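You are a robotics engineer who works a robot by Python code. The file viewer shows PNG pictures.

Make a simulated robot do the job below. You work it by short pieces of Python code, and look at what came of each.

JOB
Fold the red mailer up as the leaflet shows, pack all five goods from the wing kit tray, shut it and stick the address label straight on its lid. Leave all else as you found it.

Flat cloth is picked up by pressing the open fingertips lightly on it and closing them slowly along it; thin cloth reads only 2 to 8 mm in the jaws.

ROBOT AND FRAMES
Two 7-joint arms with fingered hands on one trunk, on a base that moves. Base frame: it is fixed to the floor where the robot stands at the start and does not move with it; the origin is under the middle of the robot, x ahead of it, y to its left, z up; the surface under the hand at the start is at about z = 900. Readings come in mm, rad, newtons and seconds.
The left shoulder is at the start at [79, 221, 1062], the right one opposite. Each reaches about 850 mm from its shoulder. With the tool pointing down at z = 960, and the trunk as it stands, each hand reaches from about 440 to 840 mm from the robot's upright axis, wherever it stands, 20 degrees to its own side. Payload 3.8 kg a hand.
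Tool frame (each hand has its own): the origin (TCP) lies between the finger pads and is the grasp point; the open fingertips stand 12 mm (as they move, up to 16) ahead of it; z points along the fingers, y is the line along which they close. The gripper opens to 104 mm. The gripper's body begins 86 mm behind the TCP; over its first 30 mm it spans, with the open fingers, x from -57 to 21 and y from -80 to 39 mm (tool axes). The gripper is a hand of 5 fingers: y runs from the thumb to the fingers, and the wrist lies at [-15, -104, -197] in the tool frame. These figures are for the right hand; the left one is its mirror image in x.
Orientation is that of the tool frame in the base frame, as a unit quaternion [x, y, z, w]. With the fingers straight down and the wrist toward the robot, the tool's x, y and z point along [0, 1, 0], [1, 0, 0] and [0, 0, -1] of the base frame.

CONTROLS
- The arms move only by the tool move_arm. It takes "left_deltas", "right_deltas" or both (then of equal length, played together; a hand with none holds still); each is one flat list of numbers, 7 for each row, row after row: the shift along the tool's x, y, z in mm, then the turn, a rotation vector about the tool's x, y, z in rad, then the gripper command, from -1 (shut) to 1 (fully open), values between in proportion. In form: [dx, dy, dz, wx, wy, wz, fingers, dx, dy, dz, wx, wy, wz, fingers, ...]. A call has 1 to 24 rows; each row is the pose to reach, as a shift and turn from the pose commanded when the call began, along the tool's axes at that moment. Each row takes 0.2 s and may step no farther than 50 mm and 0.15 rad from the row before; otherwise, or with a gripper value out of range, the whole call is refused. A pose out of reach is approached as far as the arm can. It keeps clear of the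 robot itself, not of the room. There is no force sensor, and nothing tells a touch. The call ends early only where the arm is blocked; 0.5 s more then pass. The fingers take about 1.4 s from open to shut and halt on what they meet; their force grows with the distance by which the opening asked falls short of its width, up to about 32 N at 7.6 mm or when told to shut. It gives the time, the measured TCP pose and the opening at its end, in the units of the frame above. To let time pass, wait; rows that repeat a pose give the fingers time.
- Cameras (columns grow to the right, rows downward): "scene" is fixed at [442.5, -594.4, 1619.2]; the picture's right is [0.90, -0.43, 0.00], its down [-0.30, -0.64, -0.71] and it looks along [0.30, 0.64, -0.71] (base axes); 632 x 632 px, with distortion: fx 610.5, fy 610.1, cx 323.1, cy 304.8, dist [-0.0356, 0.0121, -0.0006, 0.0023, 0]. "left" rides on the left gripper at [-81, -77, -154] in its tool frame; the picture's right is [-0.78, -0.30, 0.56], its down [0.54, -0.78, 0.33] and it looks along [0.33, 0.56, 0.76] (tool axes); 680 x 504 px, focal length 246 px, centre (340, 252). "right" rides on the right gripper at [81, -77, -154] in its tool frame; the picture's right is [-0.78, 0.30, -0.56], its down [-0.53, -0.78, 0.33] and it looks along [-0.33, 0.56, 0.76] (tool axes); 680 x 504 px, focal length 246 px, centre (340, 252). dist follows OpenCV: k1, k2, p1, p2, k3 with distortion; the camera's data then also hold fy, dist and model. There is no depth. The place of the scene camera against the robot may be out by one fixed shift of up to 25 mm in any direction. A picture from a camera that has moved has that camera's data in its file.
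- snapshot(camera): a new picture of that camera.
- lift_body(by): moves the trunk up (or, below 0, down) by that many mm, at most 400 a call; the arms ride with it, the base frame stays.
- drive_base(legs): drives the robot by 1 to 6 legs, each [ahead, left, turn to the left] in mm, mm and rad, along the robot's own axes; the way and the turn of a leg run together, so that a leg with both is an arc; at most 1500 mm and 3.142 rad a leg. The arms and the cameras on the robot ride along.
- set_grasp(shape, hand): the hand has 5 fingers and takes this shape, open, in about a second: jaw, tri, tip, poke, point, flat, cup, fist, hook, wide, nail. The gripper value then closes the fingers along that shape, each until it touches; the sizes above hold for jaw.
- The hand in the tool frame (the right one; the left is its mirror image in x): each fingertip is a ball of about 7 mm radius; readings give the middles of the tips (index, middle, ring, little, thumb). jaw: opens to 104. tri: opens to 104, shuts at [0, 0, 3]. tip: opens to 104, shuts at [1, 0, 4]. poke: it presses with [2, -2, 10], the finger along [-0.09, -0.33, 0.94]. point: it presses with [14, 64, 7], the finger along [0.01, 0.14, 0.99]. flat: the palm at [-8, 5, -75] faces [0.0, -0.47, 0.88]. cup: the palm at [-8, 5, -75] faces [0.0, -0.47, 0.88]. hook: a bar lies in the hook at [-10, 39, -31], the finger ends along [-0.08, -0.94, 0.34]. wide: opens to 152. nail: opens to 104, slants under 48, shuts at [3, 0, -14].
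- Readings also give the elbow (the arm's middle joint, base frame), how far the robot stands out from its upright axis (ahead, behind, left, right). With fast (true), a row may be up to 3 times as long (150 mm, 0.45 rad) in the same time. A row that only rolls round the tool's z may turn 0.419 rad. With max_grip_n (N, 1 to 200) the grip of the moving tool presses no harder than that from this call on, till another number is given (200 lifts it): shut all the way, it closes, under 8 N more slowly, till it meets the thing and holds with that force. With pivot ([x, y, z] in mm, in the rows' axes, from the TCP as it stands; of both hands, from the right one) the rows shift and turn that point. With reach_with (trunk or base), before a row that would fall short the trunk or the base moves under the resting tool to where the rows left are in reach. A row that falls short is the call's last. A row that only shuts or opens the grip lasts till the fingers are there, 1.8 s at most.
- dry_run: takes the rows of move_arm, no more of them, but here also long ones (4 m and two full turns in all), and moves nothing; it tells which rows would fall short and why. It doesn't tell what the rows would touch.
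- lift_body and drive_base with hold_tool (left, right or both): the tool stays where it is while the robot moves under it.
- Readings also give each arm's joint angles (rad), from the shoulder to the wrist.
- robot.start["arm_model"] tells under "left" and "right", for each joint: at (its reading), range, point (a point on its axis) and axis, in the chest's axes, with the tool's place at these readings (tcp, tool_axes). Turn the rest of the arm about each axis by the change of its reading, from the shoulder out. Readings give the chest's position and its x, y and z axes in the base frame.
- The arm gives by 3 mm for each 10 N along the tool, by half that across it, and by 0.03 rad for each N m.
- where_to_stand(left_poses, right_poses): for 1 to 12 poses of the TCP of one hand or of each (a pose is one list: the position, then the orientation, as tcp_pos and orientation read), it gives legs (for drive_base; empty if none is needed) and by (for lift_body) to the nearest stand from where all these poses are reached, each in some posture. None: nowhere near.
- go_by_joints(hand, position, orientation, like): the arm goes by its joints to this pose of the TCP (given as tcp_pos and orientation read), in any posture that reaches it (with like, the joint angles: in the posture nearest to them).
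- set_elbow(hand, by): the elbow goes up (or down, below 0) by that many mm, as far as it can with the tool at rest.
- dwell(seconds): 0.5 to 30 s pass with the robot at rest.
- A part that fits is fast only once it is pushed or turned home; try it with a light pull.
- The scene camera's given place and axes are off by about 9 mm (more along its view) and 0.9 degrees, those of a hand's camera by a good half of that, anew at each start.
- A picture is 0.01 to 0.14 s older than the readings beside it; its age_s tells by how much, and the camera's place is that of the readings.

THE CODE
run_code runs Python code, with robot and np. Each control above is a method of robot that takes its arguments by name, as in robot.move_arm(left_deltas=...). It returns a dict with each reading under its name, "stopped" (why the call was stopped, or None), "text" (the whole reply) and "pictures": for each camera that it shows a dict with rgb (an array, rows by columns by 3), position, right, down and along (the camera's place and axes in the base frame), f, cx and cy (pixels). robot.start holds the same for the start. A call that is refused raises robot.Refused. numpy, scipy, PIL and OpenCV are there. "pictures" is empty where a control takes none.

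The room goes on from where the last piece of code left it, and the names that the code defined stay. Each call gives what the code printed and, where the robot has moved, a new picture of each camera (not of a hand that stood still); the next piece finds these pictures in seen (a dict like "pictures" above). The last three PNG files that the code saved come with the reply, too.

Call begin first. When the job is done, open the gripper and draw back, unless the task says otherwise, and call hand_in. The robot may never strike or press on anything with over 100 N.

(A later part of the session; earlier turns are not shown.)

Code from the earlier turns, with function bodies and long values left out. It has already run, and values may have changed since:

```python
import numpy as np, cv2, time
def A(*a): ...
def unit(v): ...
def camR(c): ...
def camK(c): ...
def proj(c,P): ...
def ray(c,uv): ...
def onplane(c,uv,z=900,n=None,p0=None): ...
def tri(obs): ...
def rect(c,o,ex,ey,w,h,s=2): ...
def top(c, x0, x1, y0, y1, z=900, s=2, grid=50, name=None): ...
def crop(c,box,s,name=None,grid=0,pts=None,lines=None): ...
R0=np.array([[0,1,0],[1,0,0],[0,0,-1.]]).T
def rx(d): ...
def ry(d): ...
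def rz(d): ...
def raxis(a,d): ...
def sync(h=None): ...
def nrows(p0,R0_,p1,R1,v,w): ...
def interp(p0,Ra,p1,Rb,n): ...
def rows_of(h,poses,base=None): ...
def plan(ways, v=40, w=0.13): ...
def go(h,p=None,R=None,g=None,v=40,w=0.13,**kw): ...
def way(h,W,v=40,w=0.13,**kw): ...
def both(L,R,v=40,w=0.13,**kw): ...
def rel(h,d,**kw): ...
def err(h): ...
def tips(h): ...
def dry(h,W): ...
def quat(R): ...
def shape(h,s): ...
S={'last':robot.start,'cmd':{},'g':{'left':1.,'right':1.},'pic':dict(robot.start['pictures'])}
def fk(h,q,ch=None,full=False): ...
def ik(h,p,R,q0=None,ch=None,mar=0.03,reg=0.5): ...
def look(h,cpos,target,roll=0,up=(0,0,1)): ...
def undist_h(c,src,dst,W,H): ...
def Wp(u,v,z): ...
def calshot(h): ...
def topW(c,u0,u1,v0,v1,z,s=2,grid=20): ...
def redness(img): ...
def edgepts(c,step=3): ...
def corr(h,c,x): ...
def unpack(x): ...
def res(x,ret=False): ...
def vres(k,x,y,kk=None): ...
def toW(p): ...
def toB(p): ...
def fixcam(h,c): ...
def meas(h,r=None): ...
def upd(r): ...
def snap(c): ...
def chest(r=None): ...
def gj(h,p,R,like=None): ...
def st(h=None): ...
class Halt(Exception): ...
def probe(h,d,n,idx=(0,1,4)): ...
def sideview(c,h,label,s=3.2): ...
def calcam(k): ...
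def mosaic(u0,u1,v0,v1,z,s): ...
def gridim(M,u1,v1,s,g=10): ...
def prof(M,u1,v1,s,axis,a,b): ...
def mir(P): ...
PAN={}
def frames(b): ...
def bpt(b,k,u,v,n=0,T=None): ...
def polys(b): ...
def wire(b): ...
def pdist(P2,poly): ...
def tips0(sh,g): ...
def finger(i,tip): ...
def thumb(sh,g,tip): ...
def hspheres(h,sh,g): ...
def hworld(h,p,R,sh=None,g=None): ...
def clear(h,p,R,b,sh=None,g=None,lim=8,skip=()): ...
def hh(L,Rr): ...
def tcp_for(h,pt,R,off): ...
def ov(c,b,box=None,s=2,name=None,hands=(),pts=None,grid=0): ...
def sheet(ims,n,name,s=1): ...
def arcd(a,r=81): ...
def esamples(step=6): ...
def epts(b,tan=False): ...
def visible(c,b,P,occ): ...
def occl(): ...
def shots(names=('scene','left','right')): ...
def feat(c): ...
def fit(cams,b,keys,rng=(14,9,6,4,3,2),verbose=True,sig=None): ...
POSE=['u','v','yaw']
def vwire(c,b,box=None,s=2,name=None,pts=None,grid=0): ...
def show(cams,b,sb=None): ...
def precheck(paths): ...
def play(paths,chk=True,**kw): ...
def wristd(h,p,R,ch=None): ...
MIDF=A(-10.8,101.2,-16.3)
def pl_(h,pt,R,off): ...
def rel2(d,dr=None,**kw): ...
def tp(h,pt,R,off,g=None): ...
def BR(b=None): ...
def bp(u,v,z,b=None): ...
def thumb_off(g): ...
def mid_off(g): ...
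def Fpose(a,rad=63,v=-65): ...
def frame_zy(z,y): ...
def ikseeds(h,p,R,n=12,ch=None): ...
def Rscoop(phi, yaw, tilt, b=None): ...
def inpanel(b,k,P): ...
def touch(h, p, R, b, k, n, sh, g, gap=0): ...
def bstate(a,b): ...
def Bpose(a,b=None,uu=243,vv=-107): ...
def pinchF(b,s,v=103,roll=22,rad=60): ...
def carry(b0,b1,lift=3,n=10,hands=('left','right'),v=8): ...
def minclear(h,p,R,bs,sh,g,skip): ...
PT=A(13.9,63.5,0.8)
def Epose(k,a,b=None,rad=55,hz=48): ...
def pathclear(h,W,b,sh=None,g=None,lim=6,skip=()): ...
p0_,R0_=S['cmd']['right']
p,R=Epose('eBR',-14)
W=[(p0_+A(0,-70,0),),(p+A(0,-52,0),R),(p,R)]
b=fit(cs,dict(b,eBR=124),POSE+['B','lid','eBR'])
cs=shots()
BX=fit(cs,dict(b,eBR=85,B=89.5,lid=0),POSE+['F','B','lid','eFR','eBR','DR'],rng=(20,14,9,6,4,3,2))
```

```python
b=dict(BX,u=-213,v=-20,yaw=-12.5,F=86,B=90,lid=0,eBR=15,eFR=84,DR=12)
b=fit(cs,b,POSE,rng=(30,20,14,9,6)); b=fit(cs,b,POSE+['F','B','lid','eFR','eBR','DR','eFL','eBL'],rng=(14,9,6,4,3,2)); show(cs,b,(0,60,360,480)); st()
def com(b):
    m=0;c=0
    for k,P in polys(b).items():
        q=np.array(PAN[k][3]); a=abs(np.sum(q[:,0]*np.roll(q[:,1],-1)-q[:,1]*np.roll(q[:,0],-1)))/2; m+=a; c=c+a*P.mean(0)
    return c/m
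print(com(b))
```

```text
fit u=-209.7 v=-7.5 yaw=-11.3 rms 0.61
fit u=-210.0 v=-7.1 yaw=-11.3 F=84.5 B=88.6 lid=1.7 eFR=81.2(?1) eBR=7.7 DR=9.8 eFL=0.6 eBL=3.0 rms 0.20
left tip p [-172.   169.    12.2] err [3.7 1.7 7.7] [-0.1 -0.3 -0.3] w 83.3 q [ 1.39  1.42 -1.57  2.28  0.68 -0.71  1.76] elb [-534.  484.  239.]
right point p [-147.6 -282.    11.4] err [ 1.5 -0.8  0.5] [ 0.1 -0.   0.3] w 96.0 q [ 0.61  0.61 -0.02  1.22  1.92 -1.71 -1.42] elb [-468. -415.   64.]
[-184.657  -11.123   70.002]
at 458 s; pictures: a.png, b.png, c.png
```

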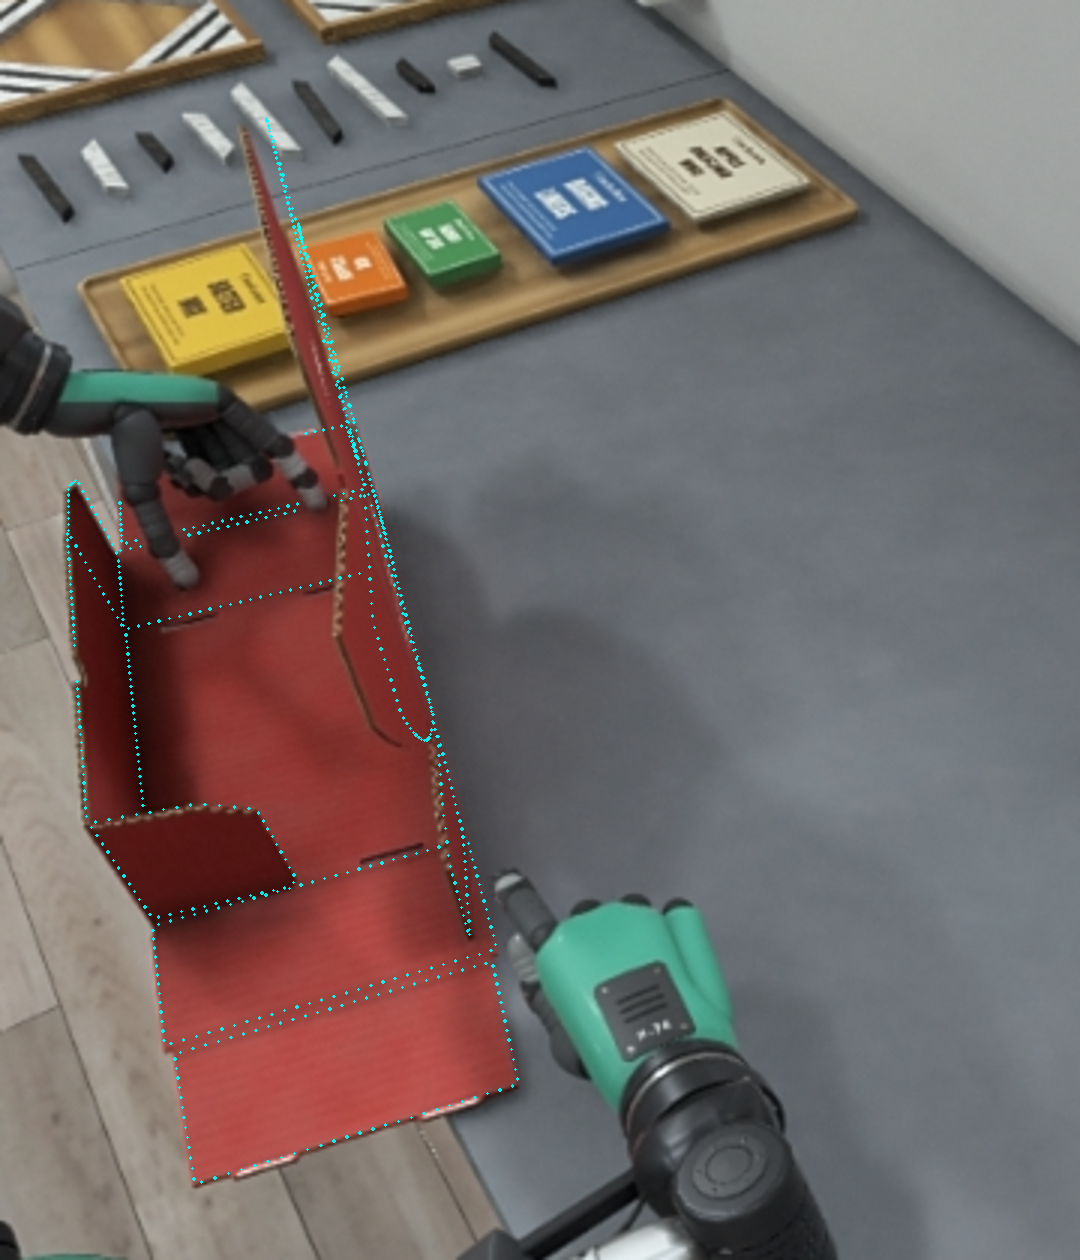

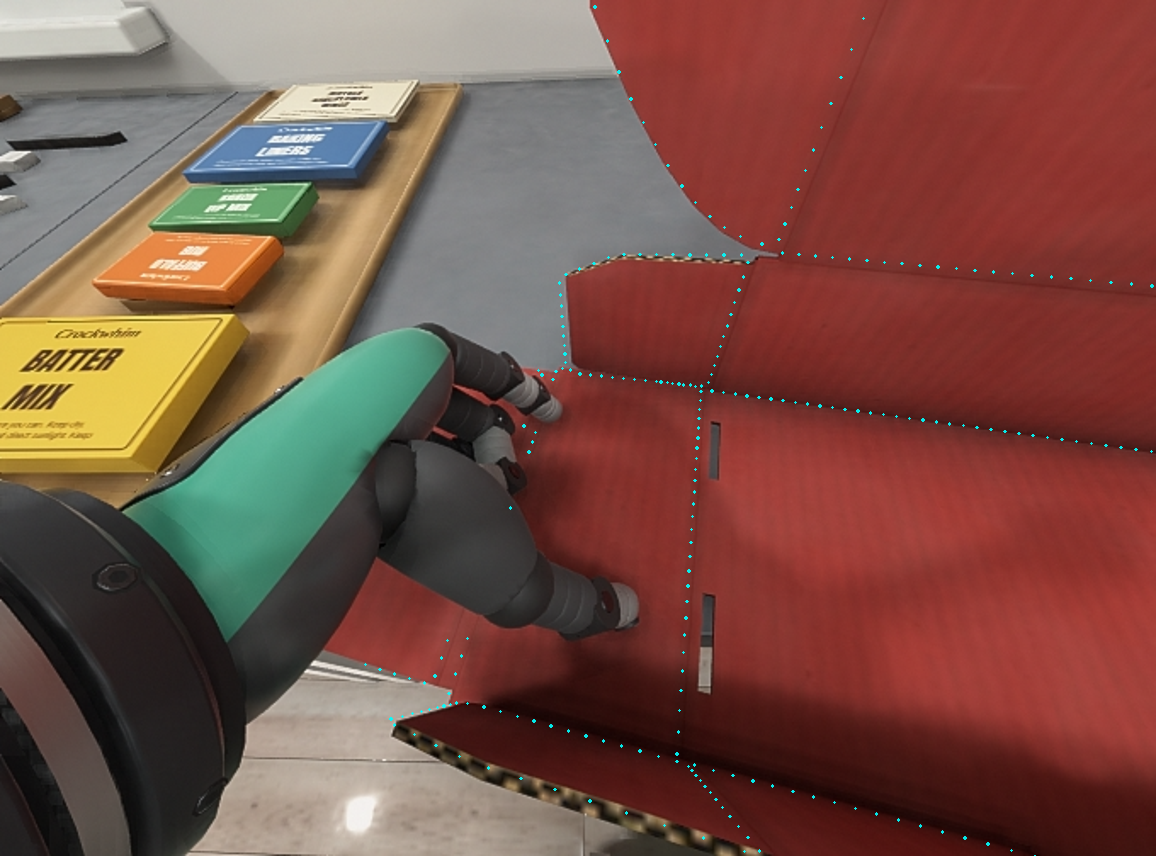

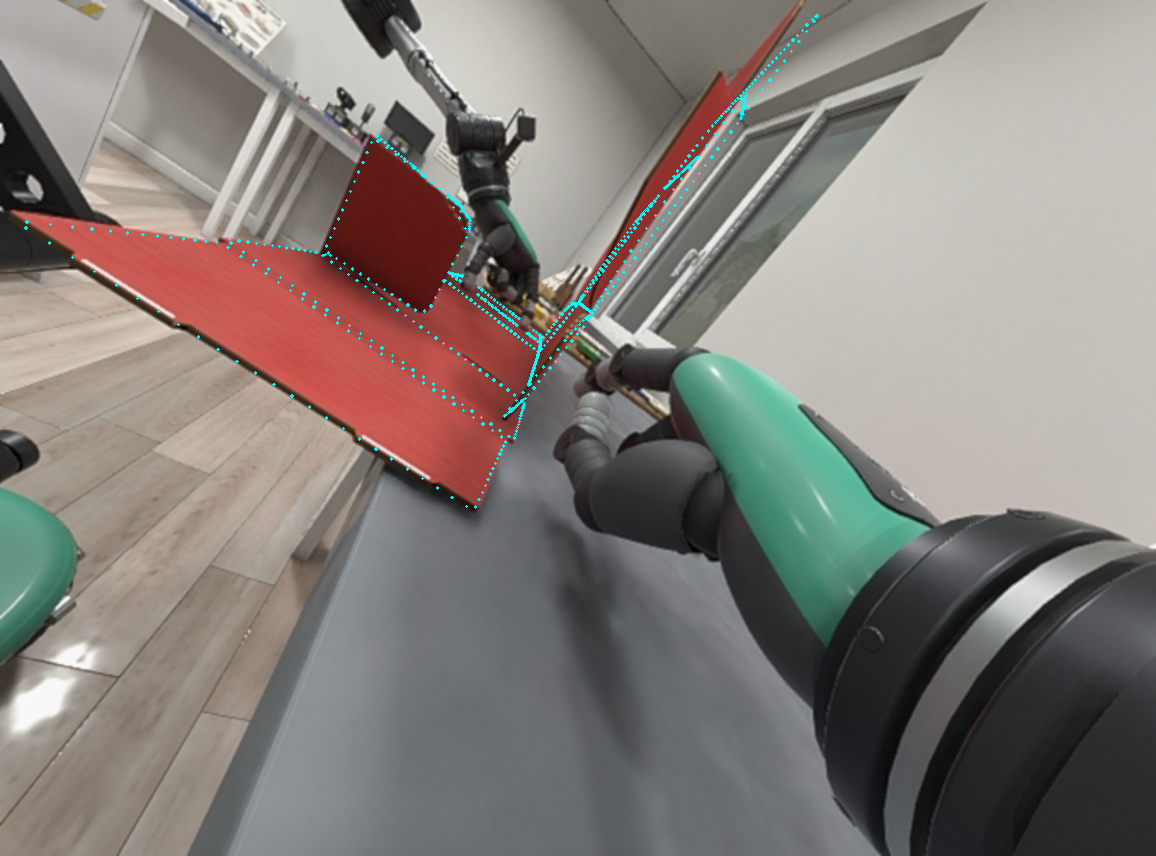

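```python
import inspect
BX=dict(b)
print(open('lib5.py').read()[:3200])
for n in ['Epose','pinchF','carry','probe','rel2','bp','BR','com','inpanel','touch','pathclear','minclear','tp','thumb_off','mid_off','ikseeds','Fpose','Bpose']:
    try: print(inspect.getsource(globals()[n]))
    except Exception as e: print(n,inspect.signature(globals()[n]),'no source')
print(PT,MIDF)
cs=shots(); b=fit(cs,b,POSE+['F','B','lid','eFR','eBR','eFL','eBL','DR'],rng=(6,4,3,2)); show(cs,b,(0,0,632,632))
```

```text
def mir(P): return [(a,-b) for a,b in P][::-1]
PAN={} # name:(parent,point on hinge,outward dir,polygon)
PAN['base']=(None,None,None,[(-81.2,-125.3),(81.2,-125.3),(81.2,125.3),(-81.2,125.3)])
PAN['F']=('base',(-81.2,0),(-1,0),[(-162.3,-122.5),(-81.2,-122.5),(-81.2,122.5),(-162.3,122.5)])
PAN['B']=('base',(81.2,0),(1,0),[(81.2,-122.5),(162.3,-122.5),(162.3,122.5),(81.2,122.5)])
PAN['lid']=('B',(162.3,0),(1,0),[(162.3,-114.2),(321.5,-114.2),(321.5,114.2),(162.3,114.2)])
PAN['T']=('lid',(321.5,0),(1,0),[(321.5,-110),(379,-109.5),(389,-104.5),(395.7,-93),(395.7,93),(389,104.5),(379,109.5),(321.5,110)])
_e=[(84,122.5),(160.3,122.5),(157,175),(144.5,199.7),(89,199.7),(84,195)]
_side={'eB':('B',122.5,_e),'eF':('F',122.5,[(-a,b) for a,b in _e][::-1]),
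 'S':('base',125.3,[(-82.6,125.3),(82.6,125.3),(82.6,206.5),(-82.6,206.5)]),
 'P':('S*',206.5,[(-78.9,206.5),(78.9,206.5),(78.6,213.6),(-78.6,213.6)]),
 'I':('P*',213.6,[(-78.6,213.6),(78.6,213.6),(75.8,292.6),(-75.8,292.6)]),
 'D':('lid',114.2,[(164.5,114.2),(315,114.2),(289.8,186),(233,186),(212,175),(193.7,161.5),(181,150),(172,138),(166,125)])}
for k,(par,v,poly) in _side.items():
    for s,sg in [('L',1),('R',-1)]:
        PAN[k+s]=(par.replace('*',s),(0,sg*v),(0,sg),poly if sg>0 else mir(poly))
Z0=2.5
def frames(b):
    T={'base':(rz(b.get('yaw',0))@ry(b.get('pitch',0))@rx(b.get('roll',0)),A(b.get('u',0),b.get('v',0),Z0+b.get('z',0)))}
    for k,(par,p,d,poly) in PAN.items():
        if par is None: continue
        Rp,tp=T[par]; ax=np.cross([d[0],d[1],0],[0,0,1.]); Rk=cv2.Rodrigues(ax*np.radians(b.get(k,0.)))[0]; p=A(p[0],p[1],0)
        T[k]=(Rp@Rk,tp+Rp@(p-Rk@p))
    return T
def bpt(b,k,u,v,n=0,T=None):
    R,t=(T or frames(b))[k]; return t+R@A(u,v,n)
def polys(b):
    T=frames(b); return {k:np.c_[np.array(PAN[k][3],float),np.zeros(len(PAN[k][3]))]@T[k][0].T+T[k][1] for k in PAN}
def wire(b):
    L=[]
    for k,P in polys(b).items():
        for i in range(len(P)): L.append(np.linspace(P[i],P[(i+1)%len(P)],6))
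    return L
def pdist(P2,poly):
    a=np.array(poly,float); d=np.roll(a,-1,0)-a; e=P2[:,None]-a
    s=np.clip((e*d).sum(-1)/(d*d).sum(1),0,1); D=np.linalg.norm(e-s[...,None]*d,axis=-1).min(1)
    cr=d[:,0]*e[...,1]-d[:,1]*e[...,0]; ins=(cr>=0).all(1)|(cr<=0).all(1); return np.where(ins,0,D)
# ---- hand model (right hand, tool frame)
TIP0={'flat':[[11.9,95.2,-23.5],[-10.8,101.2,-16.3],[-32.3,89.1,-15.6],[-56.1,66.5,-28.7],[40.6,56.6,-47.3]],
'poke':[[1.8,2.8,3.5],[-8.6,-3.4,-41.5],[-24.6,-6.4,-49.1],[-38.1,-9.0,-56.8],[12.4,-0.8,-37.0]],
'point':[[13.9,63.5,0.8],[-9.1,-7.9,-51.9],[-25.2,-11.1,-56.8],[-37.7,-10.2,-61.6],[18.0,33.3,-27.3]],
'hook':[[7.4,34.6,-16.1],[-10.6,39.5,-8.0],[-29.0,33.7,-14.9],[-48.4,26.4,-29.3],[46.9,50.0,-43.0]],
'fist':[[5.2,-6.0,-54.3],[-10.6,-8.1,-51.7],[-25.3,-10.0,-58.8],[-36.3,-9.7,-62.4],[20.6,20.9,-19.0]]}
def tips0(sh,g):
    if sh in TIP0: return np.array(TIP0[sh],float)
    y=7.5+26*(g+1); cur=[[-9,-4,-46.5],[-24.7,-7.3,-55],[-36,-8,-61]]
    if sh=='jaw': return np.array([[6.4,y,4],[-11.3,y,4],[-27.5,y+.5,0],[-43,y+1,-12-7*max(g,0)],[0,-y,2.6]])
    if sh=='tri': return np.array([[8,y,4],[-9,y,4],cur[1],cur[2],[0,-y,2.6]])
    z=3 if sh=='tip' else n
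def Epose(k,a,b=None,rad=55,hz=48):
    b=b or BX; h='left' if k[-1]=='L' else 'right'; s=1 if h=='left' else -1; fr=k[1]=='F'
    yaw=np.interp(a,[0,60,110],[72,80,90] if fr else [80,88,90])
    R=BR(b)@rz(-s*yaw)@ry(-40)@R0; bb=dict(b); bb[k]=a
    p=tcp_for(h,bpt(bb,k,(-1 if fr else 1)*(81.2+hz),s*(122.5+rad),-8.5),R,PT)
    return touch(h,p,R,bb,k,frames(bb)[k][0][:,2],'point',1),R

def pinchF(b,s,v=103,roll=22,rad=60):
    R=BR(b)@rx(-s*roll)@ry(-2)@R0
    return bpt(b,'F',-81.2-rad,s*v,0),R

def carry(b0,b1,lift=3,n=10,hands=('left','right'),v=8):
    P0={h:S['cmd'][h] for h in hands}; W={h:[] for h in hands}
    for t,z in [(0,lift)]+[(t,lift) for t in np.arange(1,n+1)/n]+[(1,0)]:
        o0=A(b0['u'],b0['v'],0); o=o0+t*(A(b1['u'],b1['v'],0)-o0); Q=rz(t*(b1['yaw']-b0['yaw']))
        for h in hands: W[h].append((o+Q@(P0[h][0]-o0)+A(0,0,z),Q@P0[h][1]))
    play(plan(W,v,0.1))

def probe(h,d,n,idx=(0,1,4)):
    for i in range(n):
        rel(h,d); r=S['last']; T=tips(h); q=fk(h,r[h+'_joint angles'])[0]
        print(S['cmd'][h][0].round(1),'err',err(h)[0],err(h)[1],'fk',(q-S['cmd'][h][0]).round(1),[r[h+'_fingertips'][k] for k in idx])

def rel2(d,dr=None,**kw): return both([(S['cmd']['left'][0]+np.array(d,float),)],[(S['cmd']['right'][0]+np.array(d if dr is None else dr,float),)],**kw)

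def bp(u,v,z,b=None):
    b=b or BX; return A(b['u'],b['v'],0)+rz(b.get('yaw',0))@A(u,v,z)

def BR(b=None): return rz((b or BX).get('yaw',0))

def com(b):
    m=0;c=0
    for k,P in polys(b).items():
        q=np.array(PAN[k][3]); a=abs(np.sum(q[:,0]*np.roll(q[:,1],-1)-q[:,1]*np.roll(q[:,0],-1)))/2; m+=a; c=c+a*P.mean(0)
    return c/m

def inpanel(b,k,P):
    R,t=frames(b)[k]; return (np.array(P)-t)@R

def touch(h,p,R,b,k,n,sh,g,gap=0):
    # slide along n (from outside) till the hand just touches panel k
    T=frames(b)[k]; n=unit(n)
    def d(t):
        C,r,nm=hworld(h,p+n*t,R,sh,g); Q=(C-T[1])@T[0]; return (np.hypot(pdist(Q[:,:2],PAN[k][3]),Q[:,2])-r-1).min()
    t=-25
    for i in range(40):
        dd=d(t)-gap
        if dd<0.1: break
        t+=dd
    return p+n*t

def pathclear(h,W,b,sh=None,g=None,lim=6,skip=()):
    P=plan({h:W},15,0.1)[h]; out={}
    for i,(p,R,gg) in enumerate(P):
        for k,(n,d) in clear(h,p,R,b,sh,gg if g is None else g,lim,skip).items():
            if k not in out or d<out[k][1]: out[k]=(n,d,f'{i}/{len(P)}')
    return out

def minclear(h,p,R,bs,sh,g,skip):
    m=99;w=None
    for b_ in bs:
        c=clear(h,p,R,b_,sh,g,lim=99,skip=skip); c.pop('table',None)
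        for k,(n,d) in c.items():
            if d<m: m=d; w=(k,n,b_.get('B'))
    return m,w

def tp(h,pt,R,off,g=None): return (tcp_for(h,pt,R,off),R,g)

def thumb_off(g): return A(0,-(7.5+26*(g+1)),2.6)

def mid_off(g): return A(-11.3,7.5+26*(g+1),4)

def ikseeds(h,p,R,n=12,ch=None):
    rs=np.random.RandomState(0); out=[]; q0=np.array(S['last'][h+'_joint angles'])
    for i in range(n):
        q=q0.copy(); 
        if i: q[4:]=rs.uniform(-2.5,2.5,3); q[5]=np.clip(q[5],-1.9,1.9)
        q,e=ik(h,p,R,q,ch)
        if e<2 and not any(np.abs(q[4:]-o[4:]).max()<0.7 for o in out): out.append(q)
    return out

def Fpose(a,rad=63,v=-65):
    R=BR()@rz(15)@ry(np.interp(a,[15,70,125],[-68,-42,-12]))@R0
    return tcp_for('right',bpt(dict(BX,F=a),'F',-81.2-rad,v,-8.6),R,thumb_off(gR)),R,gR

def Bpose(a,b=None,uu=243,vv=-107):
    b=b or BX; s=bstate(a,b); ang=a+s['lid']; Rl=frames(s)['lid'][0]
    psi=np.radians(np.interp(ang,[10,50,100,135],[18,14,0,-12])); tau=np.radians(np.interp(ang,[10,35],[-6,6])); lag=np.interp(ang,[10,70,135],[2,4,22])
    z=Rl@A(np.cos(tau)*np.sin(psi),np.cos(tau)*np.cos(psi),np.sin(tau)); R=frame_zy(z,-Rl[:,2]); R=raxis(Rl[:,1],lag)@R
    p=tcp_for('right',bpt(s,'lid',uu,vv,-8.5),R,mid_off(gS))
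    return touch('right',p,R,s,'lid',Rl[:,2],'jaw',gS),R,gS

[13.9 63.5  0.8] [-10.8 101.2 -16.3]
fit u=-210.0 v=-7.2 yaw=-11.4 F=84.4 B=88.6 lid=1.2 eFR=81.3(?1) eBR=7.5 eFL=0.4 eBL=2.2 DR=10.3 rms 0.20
at 458 s; pictures: a.png, b.png, c.png
```

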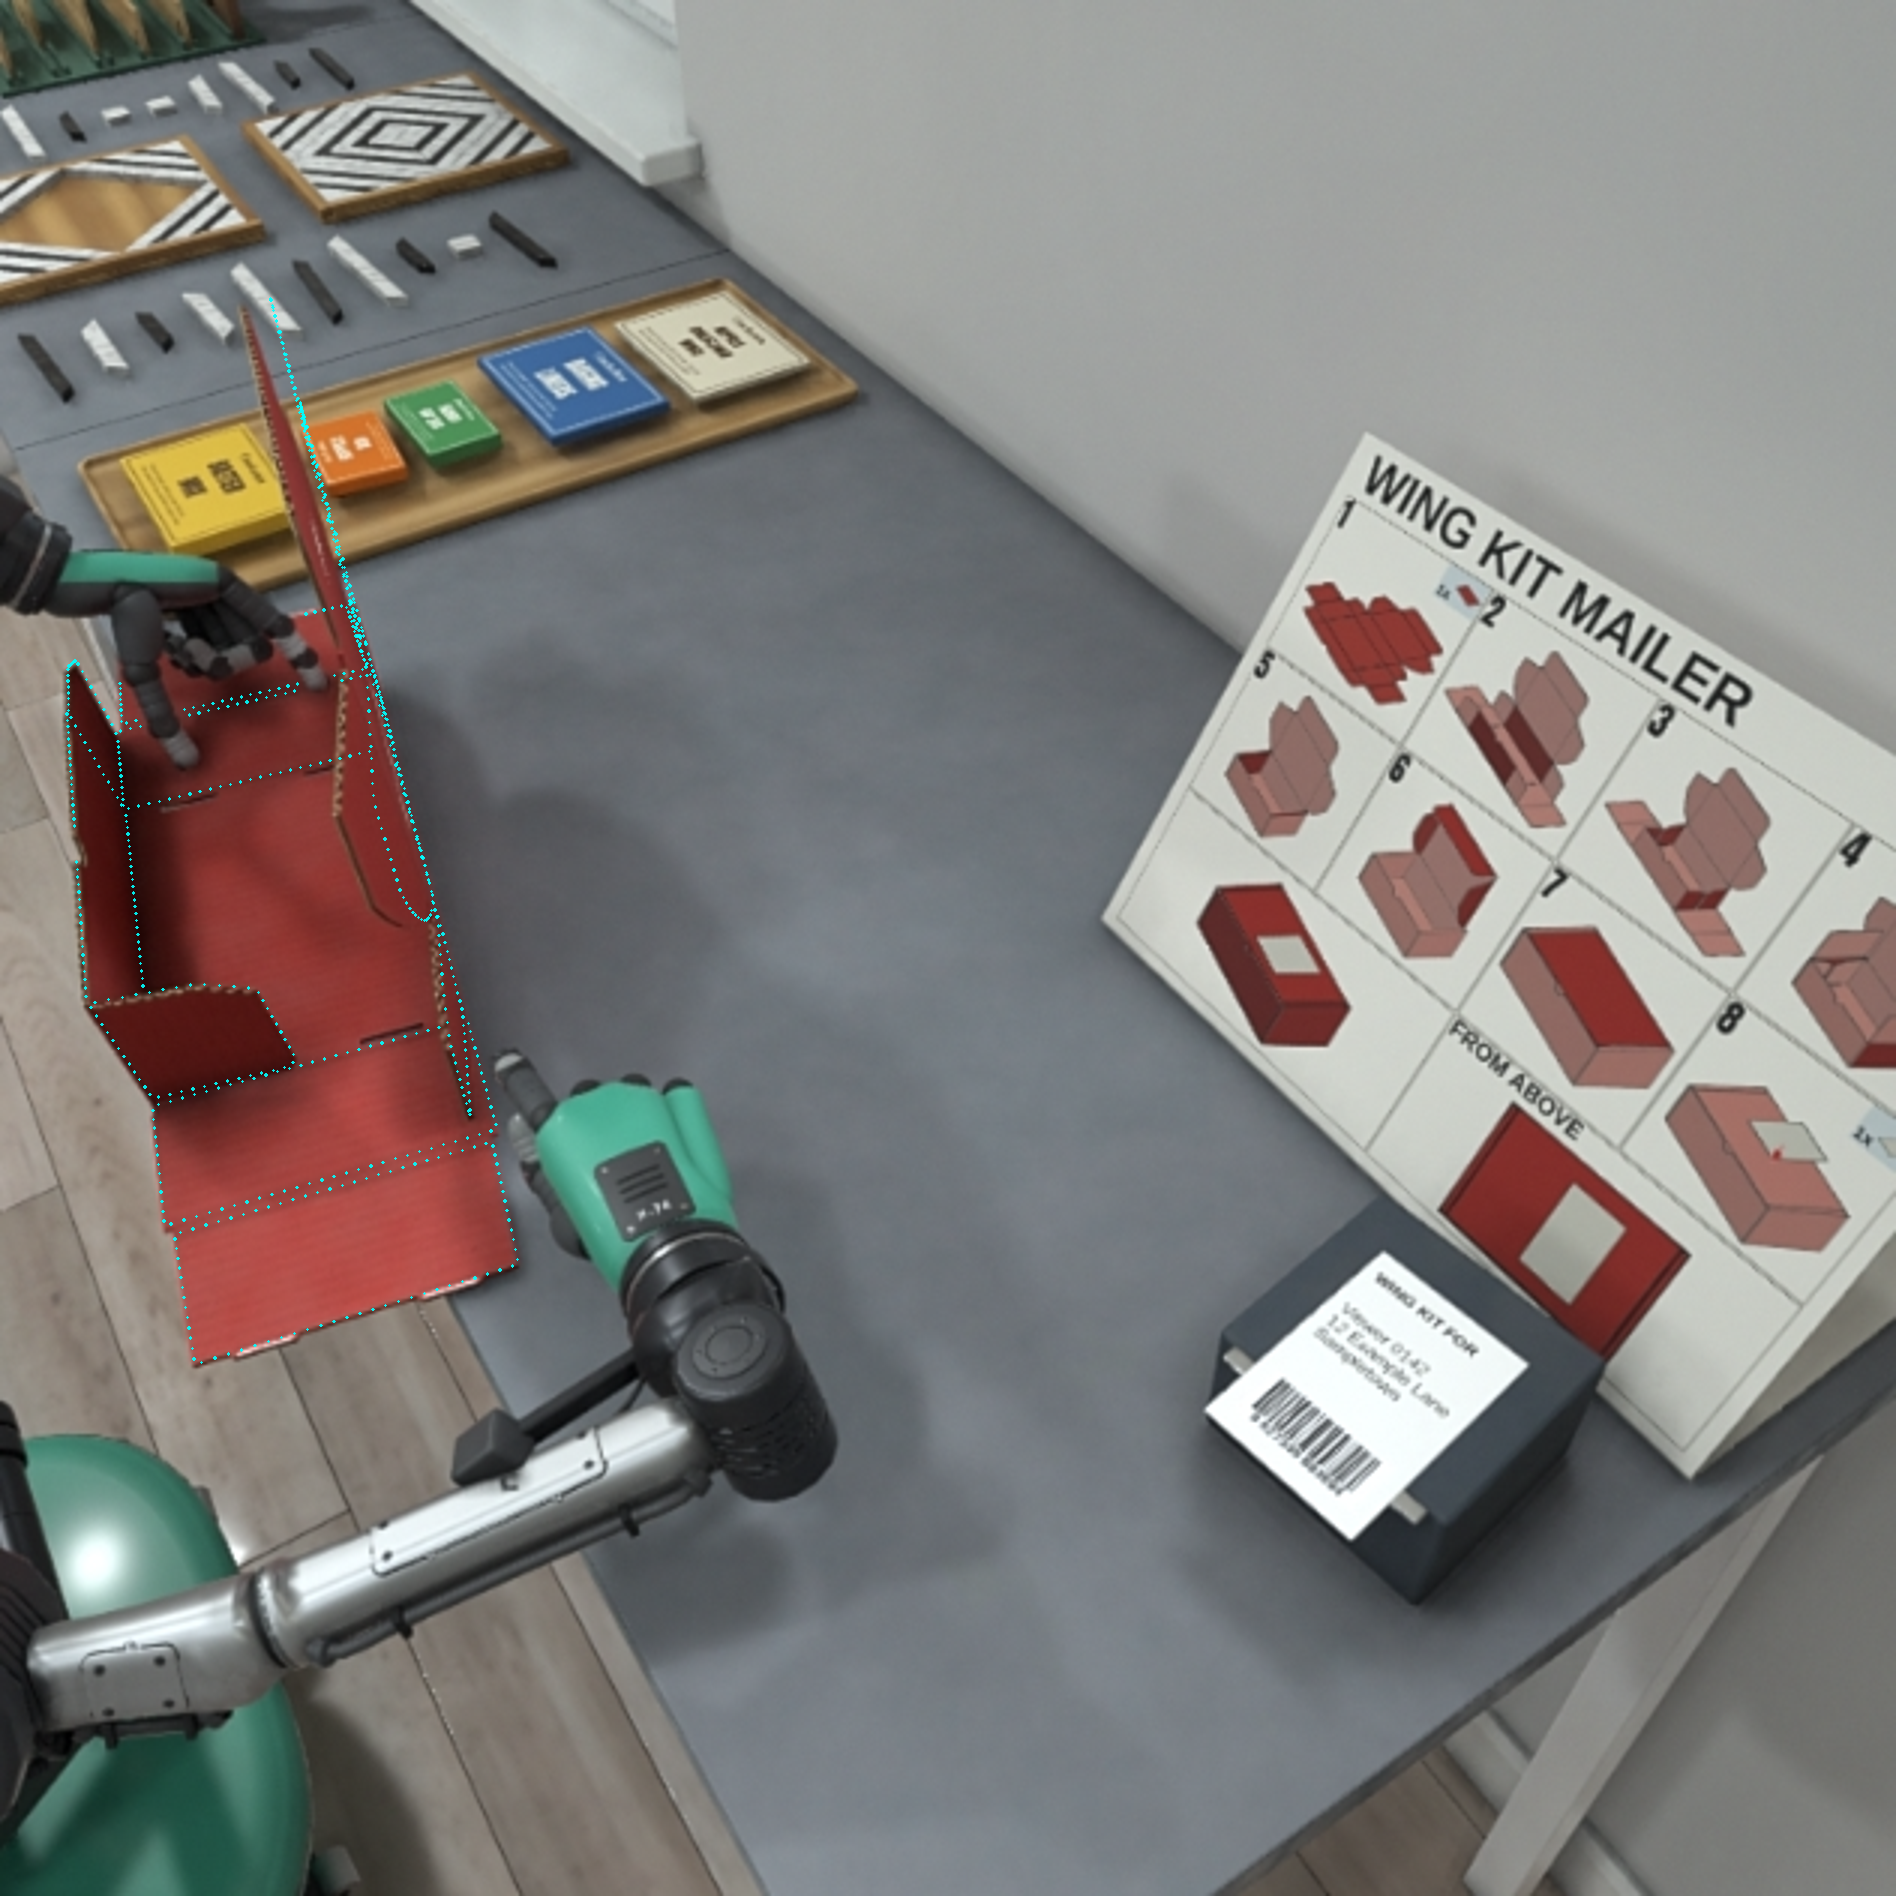

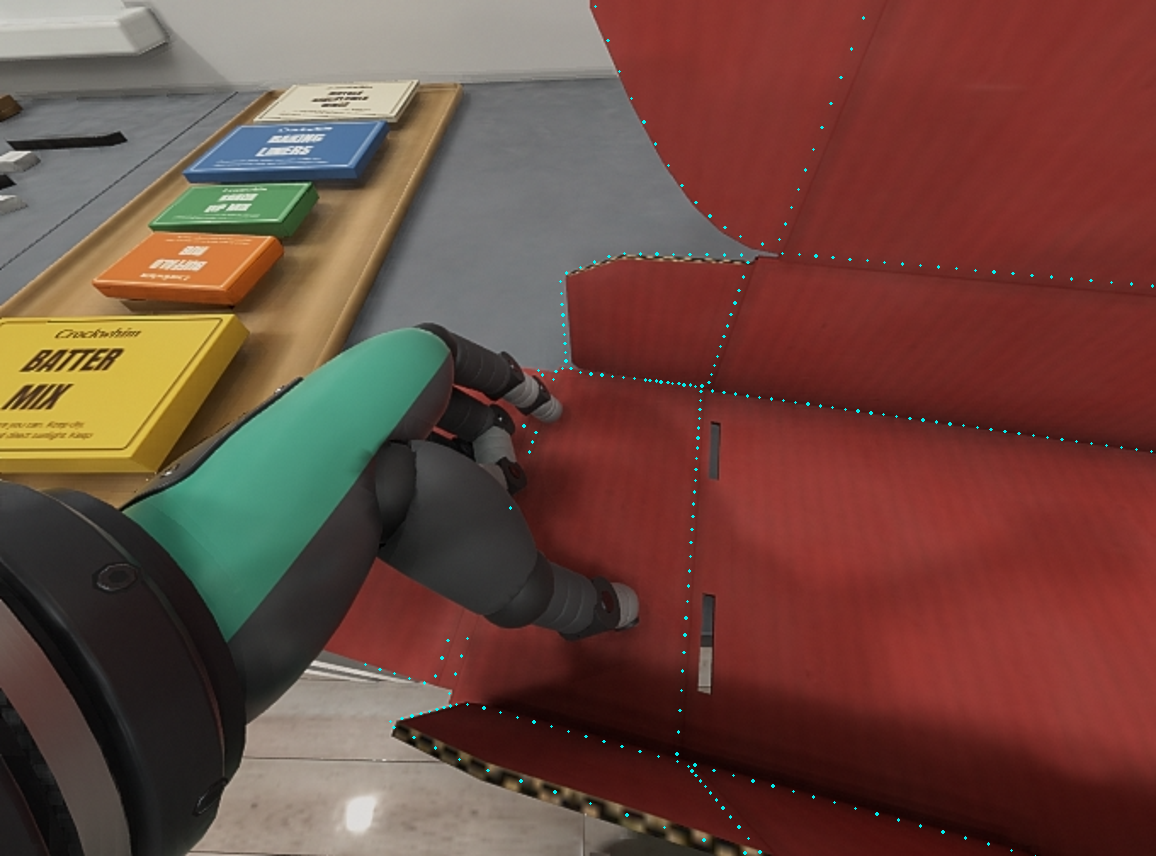

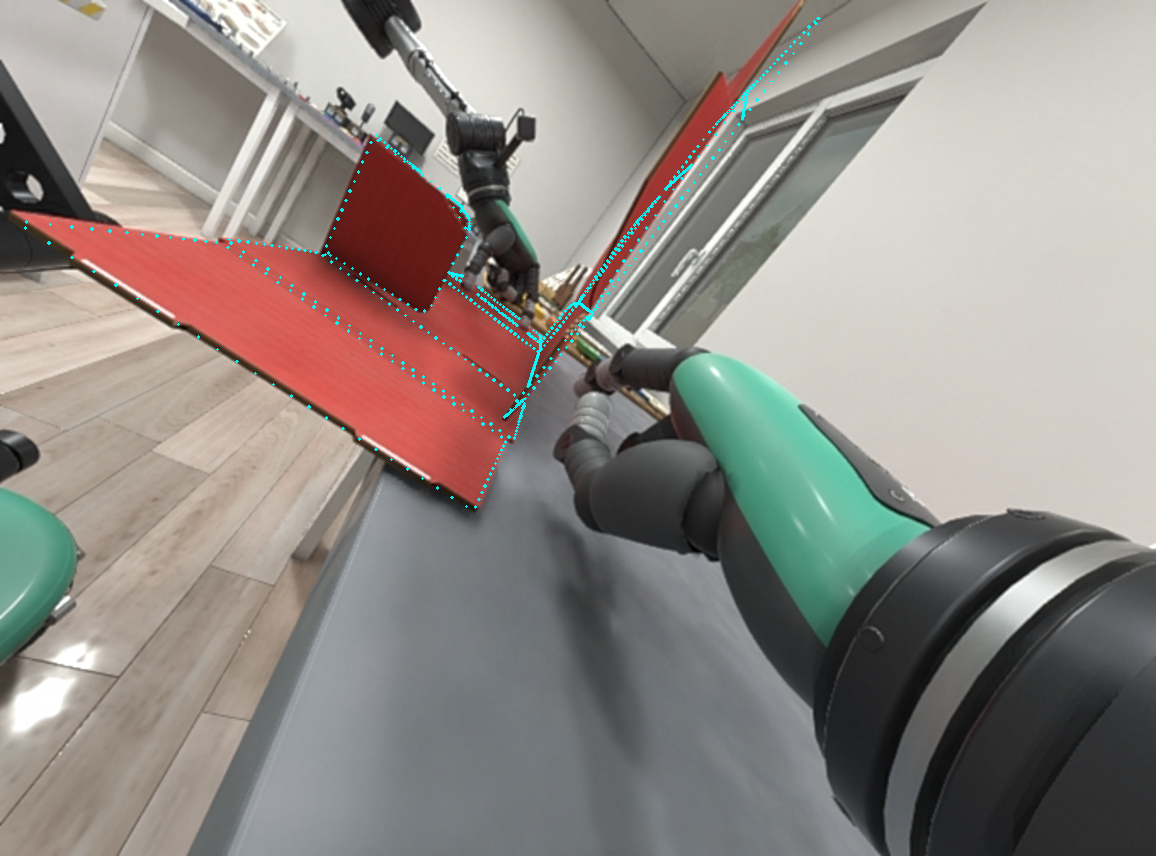

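```python
b['lid']=4.5; BX=dict(b)
st(); print(com(b))
# right hand: back away and up
pr,Rr=S['cmd']['right']
W=[(pr+A(10,-30,20),),(pr+A(10,-60,150),)]
print(pathclear('right',W,b))
way('right',W)
rel('left',(0,0,12),v=5)
W=[(S['cmd']['left'][0]+A(-10,0,140),)]
print(pathclear('left',W,b,lim=8))
way('left',W,v=25)
st()
cs=shots(); b=fit(cs,b,POSE+['F','B','lid','eFR','eBR','eFL','eBL','DR'],rng=(6,4,3,2)); show(cs,b,(0,60,360,500)); print(chest()[0])
```

```text
left tip p [-172.   169.    12.2] err [3.7 1.7 7.7] [-0.1 -0.3 -0.3] w 83.3 q [ 1.39  1.42 -1.57  2.28  0.68 -0.71  1.76] elb [-534.  484.  239.]
right point p [-147.6 -282.    11.4] err [ 1.5 -0.8  0.5] [ 0.1 -0.   0.3] w 96.0 q [ 0.61  0.61 -0.02  1.22  1.92 -1.71 -1.42] elb [-468. -415.   64.]
[-186.224  -10.907   69.945]
{}
{}
left tip p [-183.6  167.3  155.7] err [ 2.1 -0.  -0.8] [ 0.3  0.1 -0.2] w 85.1 q [ 1.61  1.47 -1.3   2.36  1.19 -1.01  1.53] elb [-545.  488.  263.]
right point p [-134.9 -340.5  160.6] err [ 4.2  0.7 -0.3] [-0.1  0.2  0.3] w 96.0 q [ 0.94  0.73 -0.02  1.12  2.   -1.87 -1.18] elb [-428. -438.  132.]
fit u=-210.2 v=-7.3 yaw=-11.3 F=84.8 B=88.6 lid=4.6 eFR=82.1(?1) eBR=7.2 eFL=-0.7 eBL=2.5(?1) DR=16.5 rms 0.18
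[-644.156  -22.644  265.6  ]
at 462 s; pictures: scene, right, left, a.png, b.png, c.png
```

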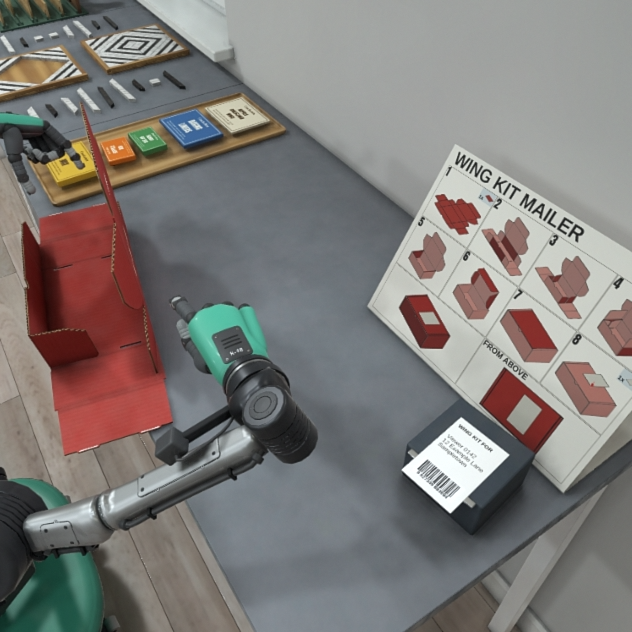

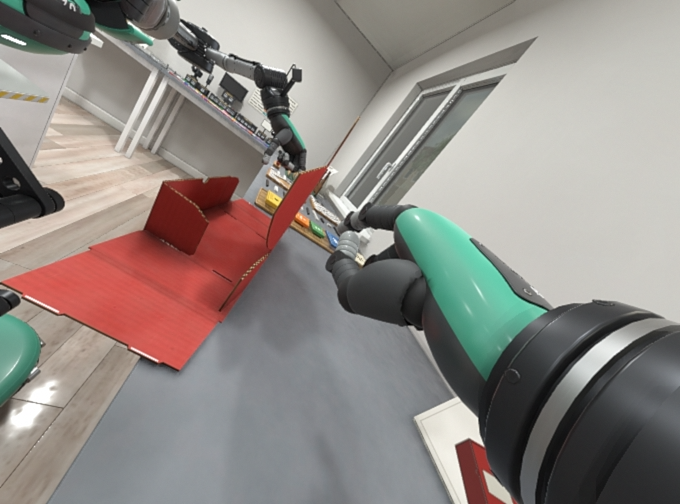

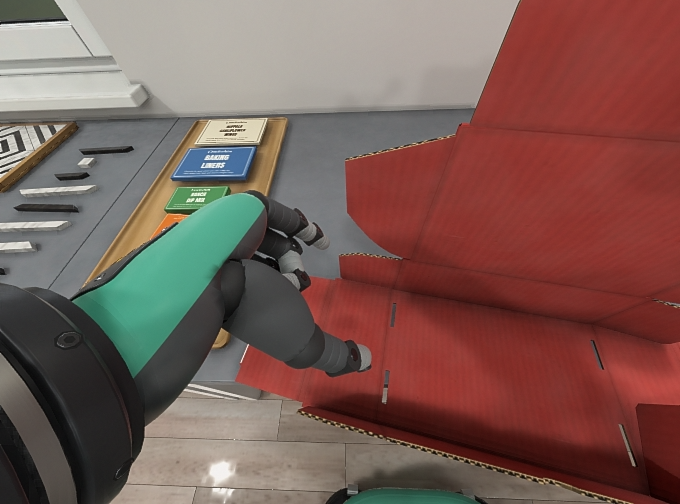

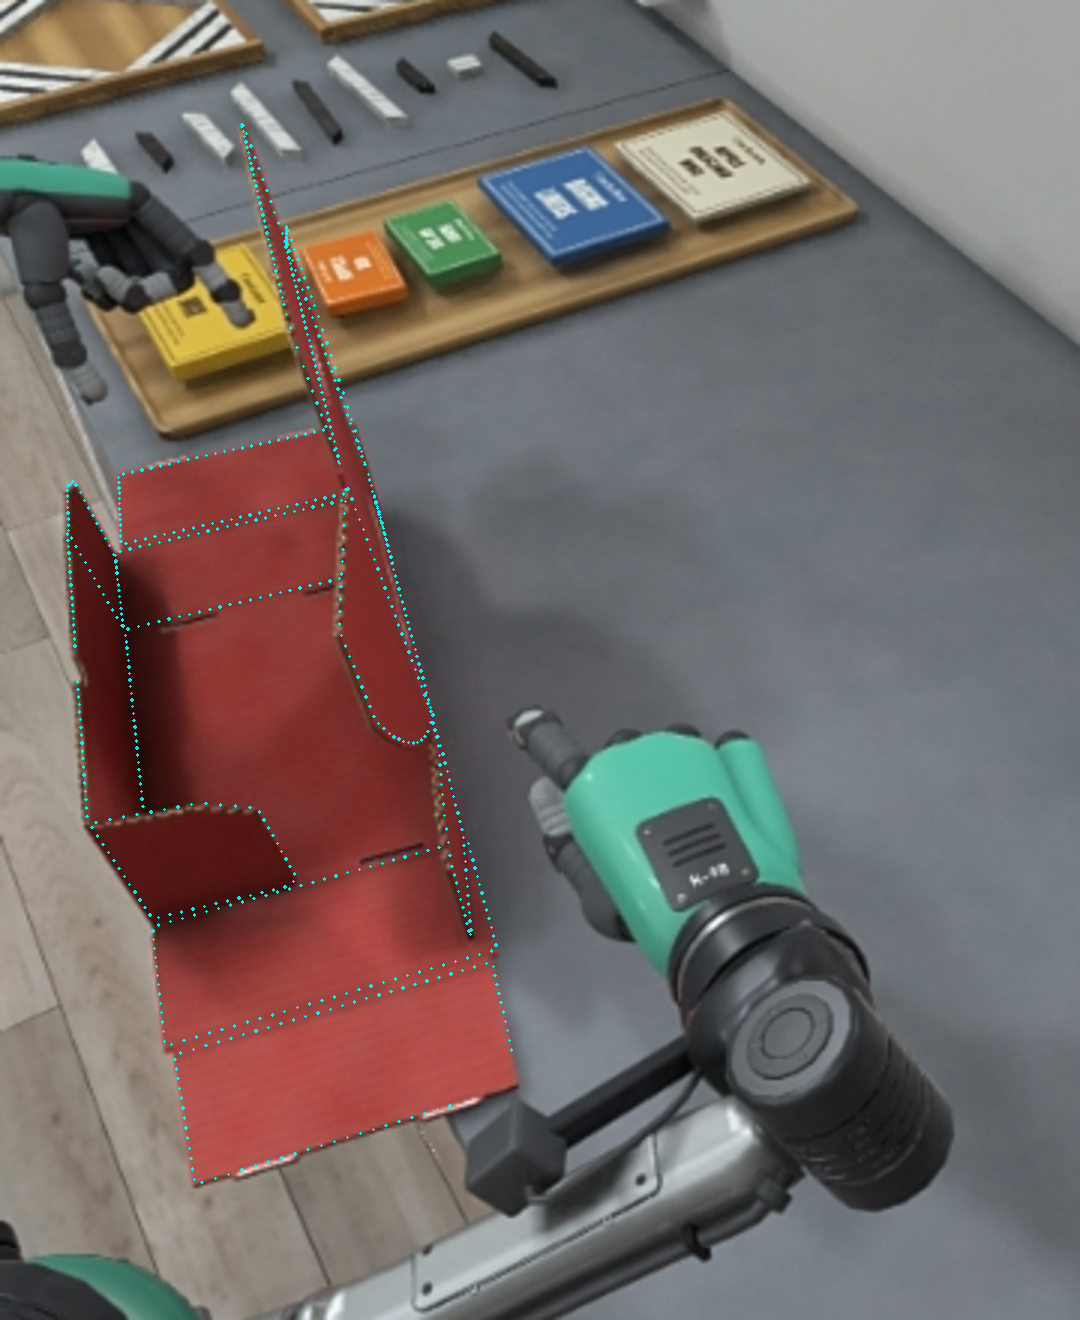

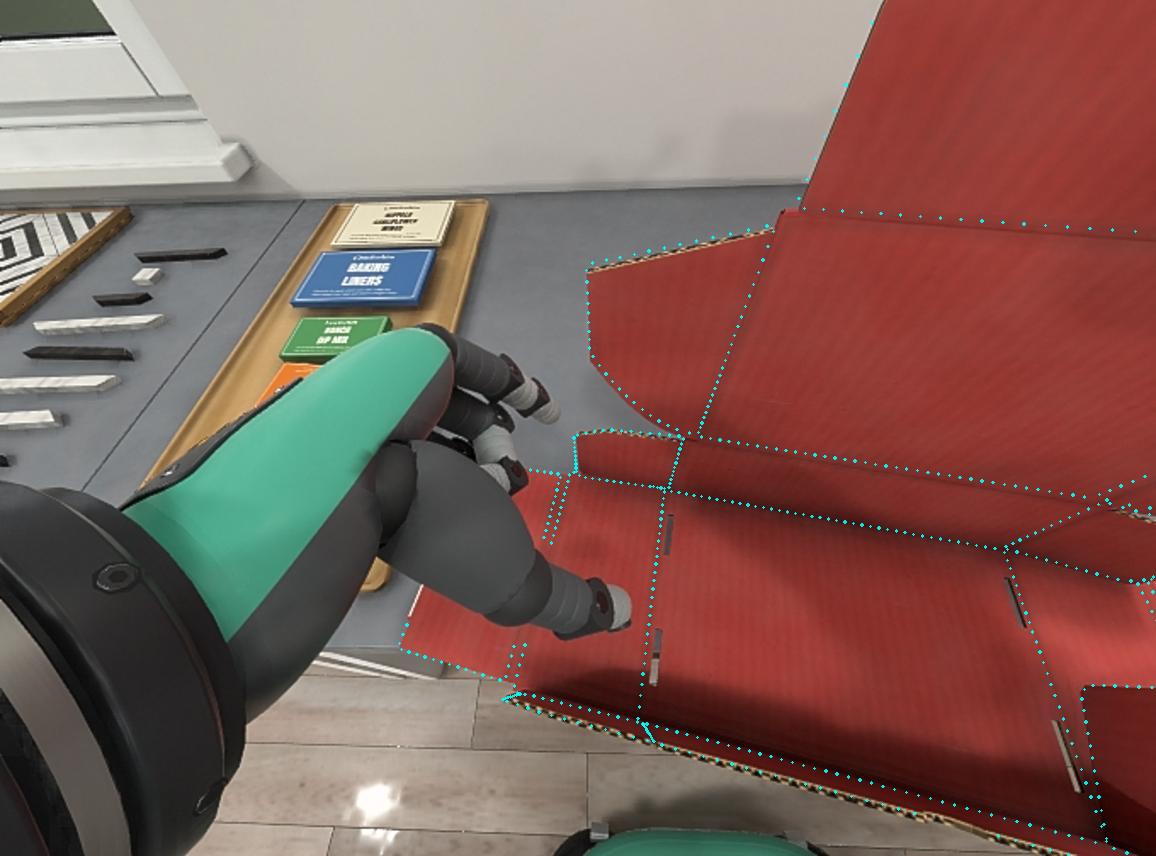

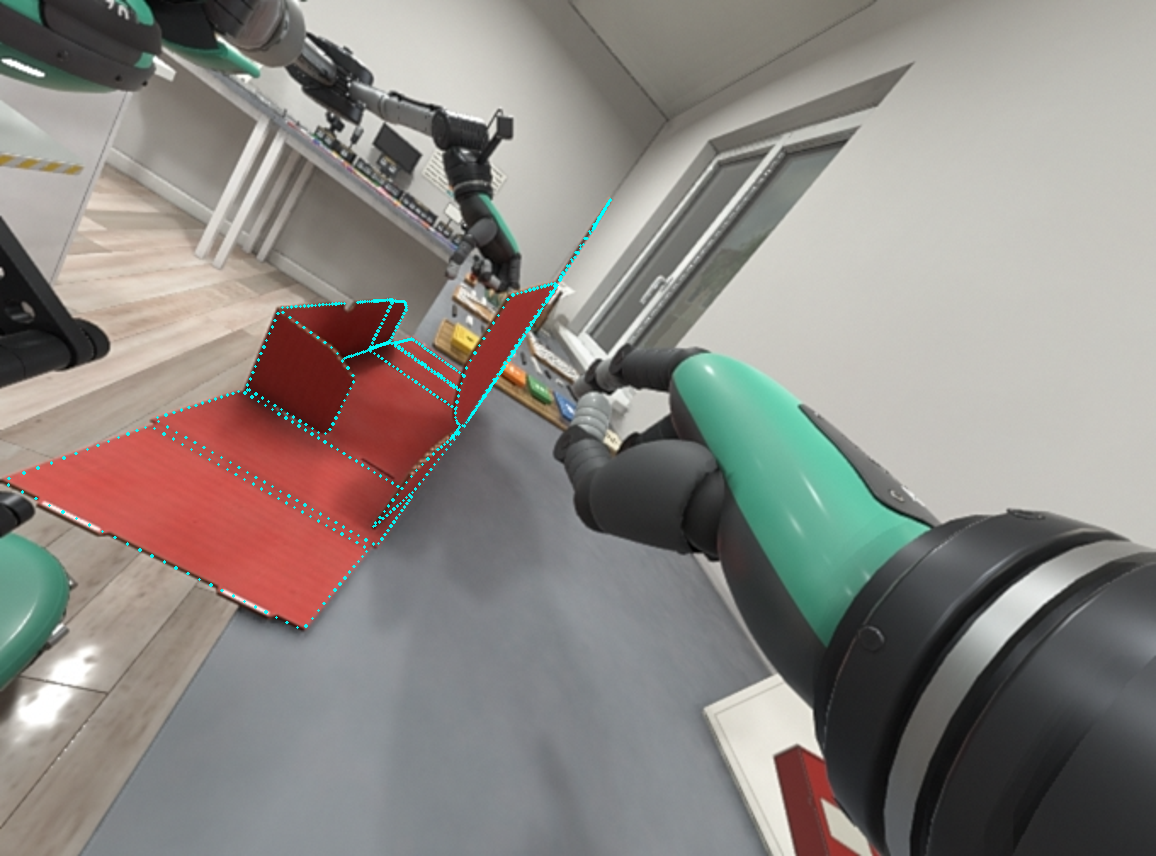

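```python
BX=dict(b)
def drive(du,dv,dy=0.,**kw):
    r=upd(robot.drive_base(legs=[[float(du),float(dv),float(np.radians(dy))]],**kw)); sync()
    if r['stopped']: print('STOPPED',r['stopped'])
    cp,cR=chest(); print('chest',cp.round(0),'hd',round(np.degrees(np.arctan2(cR[1,0],cR[0,0])),1))
drive(-60,0); drive(0,-70)
shape('left','tri')
def pinch1(b,v,rad=58,h='left'):
    R=BR(b)@ry(-(90-b['F'])*1.0)@R0
    return tcp_for(h,bpt(b,'F',-81.2-rad,v,0),R,(0,-3.5,3)),R
p,R=pinch1(b,35)
print(p,wristd('left',p,R),clear('left',p,R,b,'tri',-0.3))
pa=p-R[:,2]*70
print(pathclear('left',[(pa+A(0,0,20),R,-0.3),(p,R,-0.3)],b,lim=10))
dry('left',[(pa,R),(p,R)])
b1=dict(b,u=-165,v=-130,yaw=0); p1,R1=pinch1(b1,35); print(p1,wristd('left',p1,R1)); dry('left',[(p,R),(p1,R1)])
st()
```

```text
chest [-703.  -23.  265.] hd -0.1
chest [-704.  -89.  265.] hd 0.0
[-284.996   43.292   63.565] 267 {}
{}
every row is in reach
left fingertips at the last pose, as now bent (base frame): [[386.0, 272.0, 966.0], [388.0, 290.0, 965.0], [317.0, 312.0, 1018.0], [317.0, 323.0, 1025.0], [270.0, 290.0, 957.0]]
[-248.265  -95.      63.565] 360
every row is in reach
left fingertips at the last pose, as now bent (base frame): [[441.0, 151.0, 966.0], [439.0, 169.0, 965.0], [366.0, 176.0, 1018.0], [364.0, 187.0, 1025.0], [324.0, 146.0, 956.0]]
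left tri p [-242.9   97.4  154.9] err [-0.  -1.9  0. ] [ 0.  -0.  -0.1] w 95.8 q [ 1.61  1.47 -1.3   2.36  1.19 -1.01  1.53] elb [-604.  417.  262.]
right point p [-195.7 -409.1  160.7] err [-0.4 -1.9 -2.8] [-0.  -0.1 -0.1] w 96.0 q [ 0.93  0.73 -0.02  1.13  2.   -1.86 -1.18] elb [-489. -510.  132.]
at 466 s; pictures: scene, right, left
```

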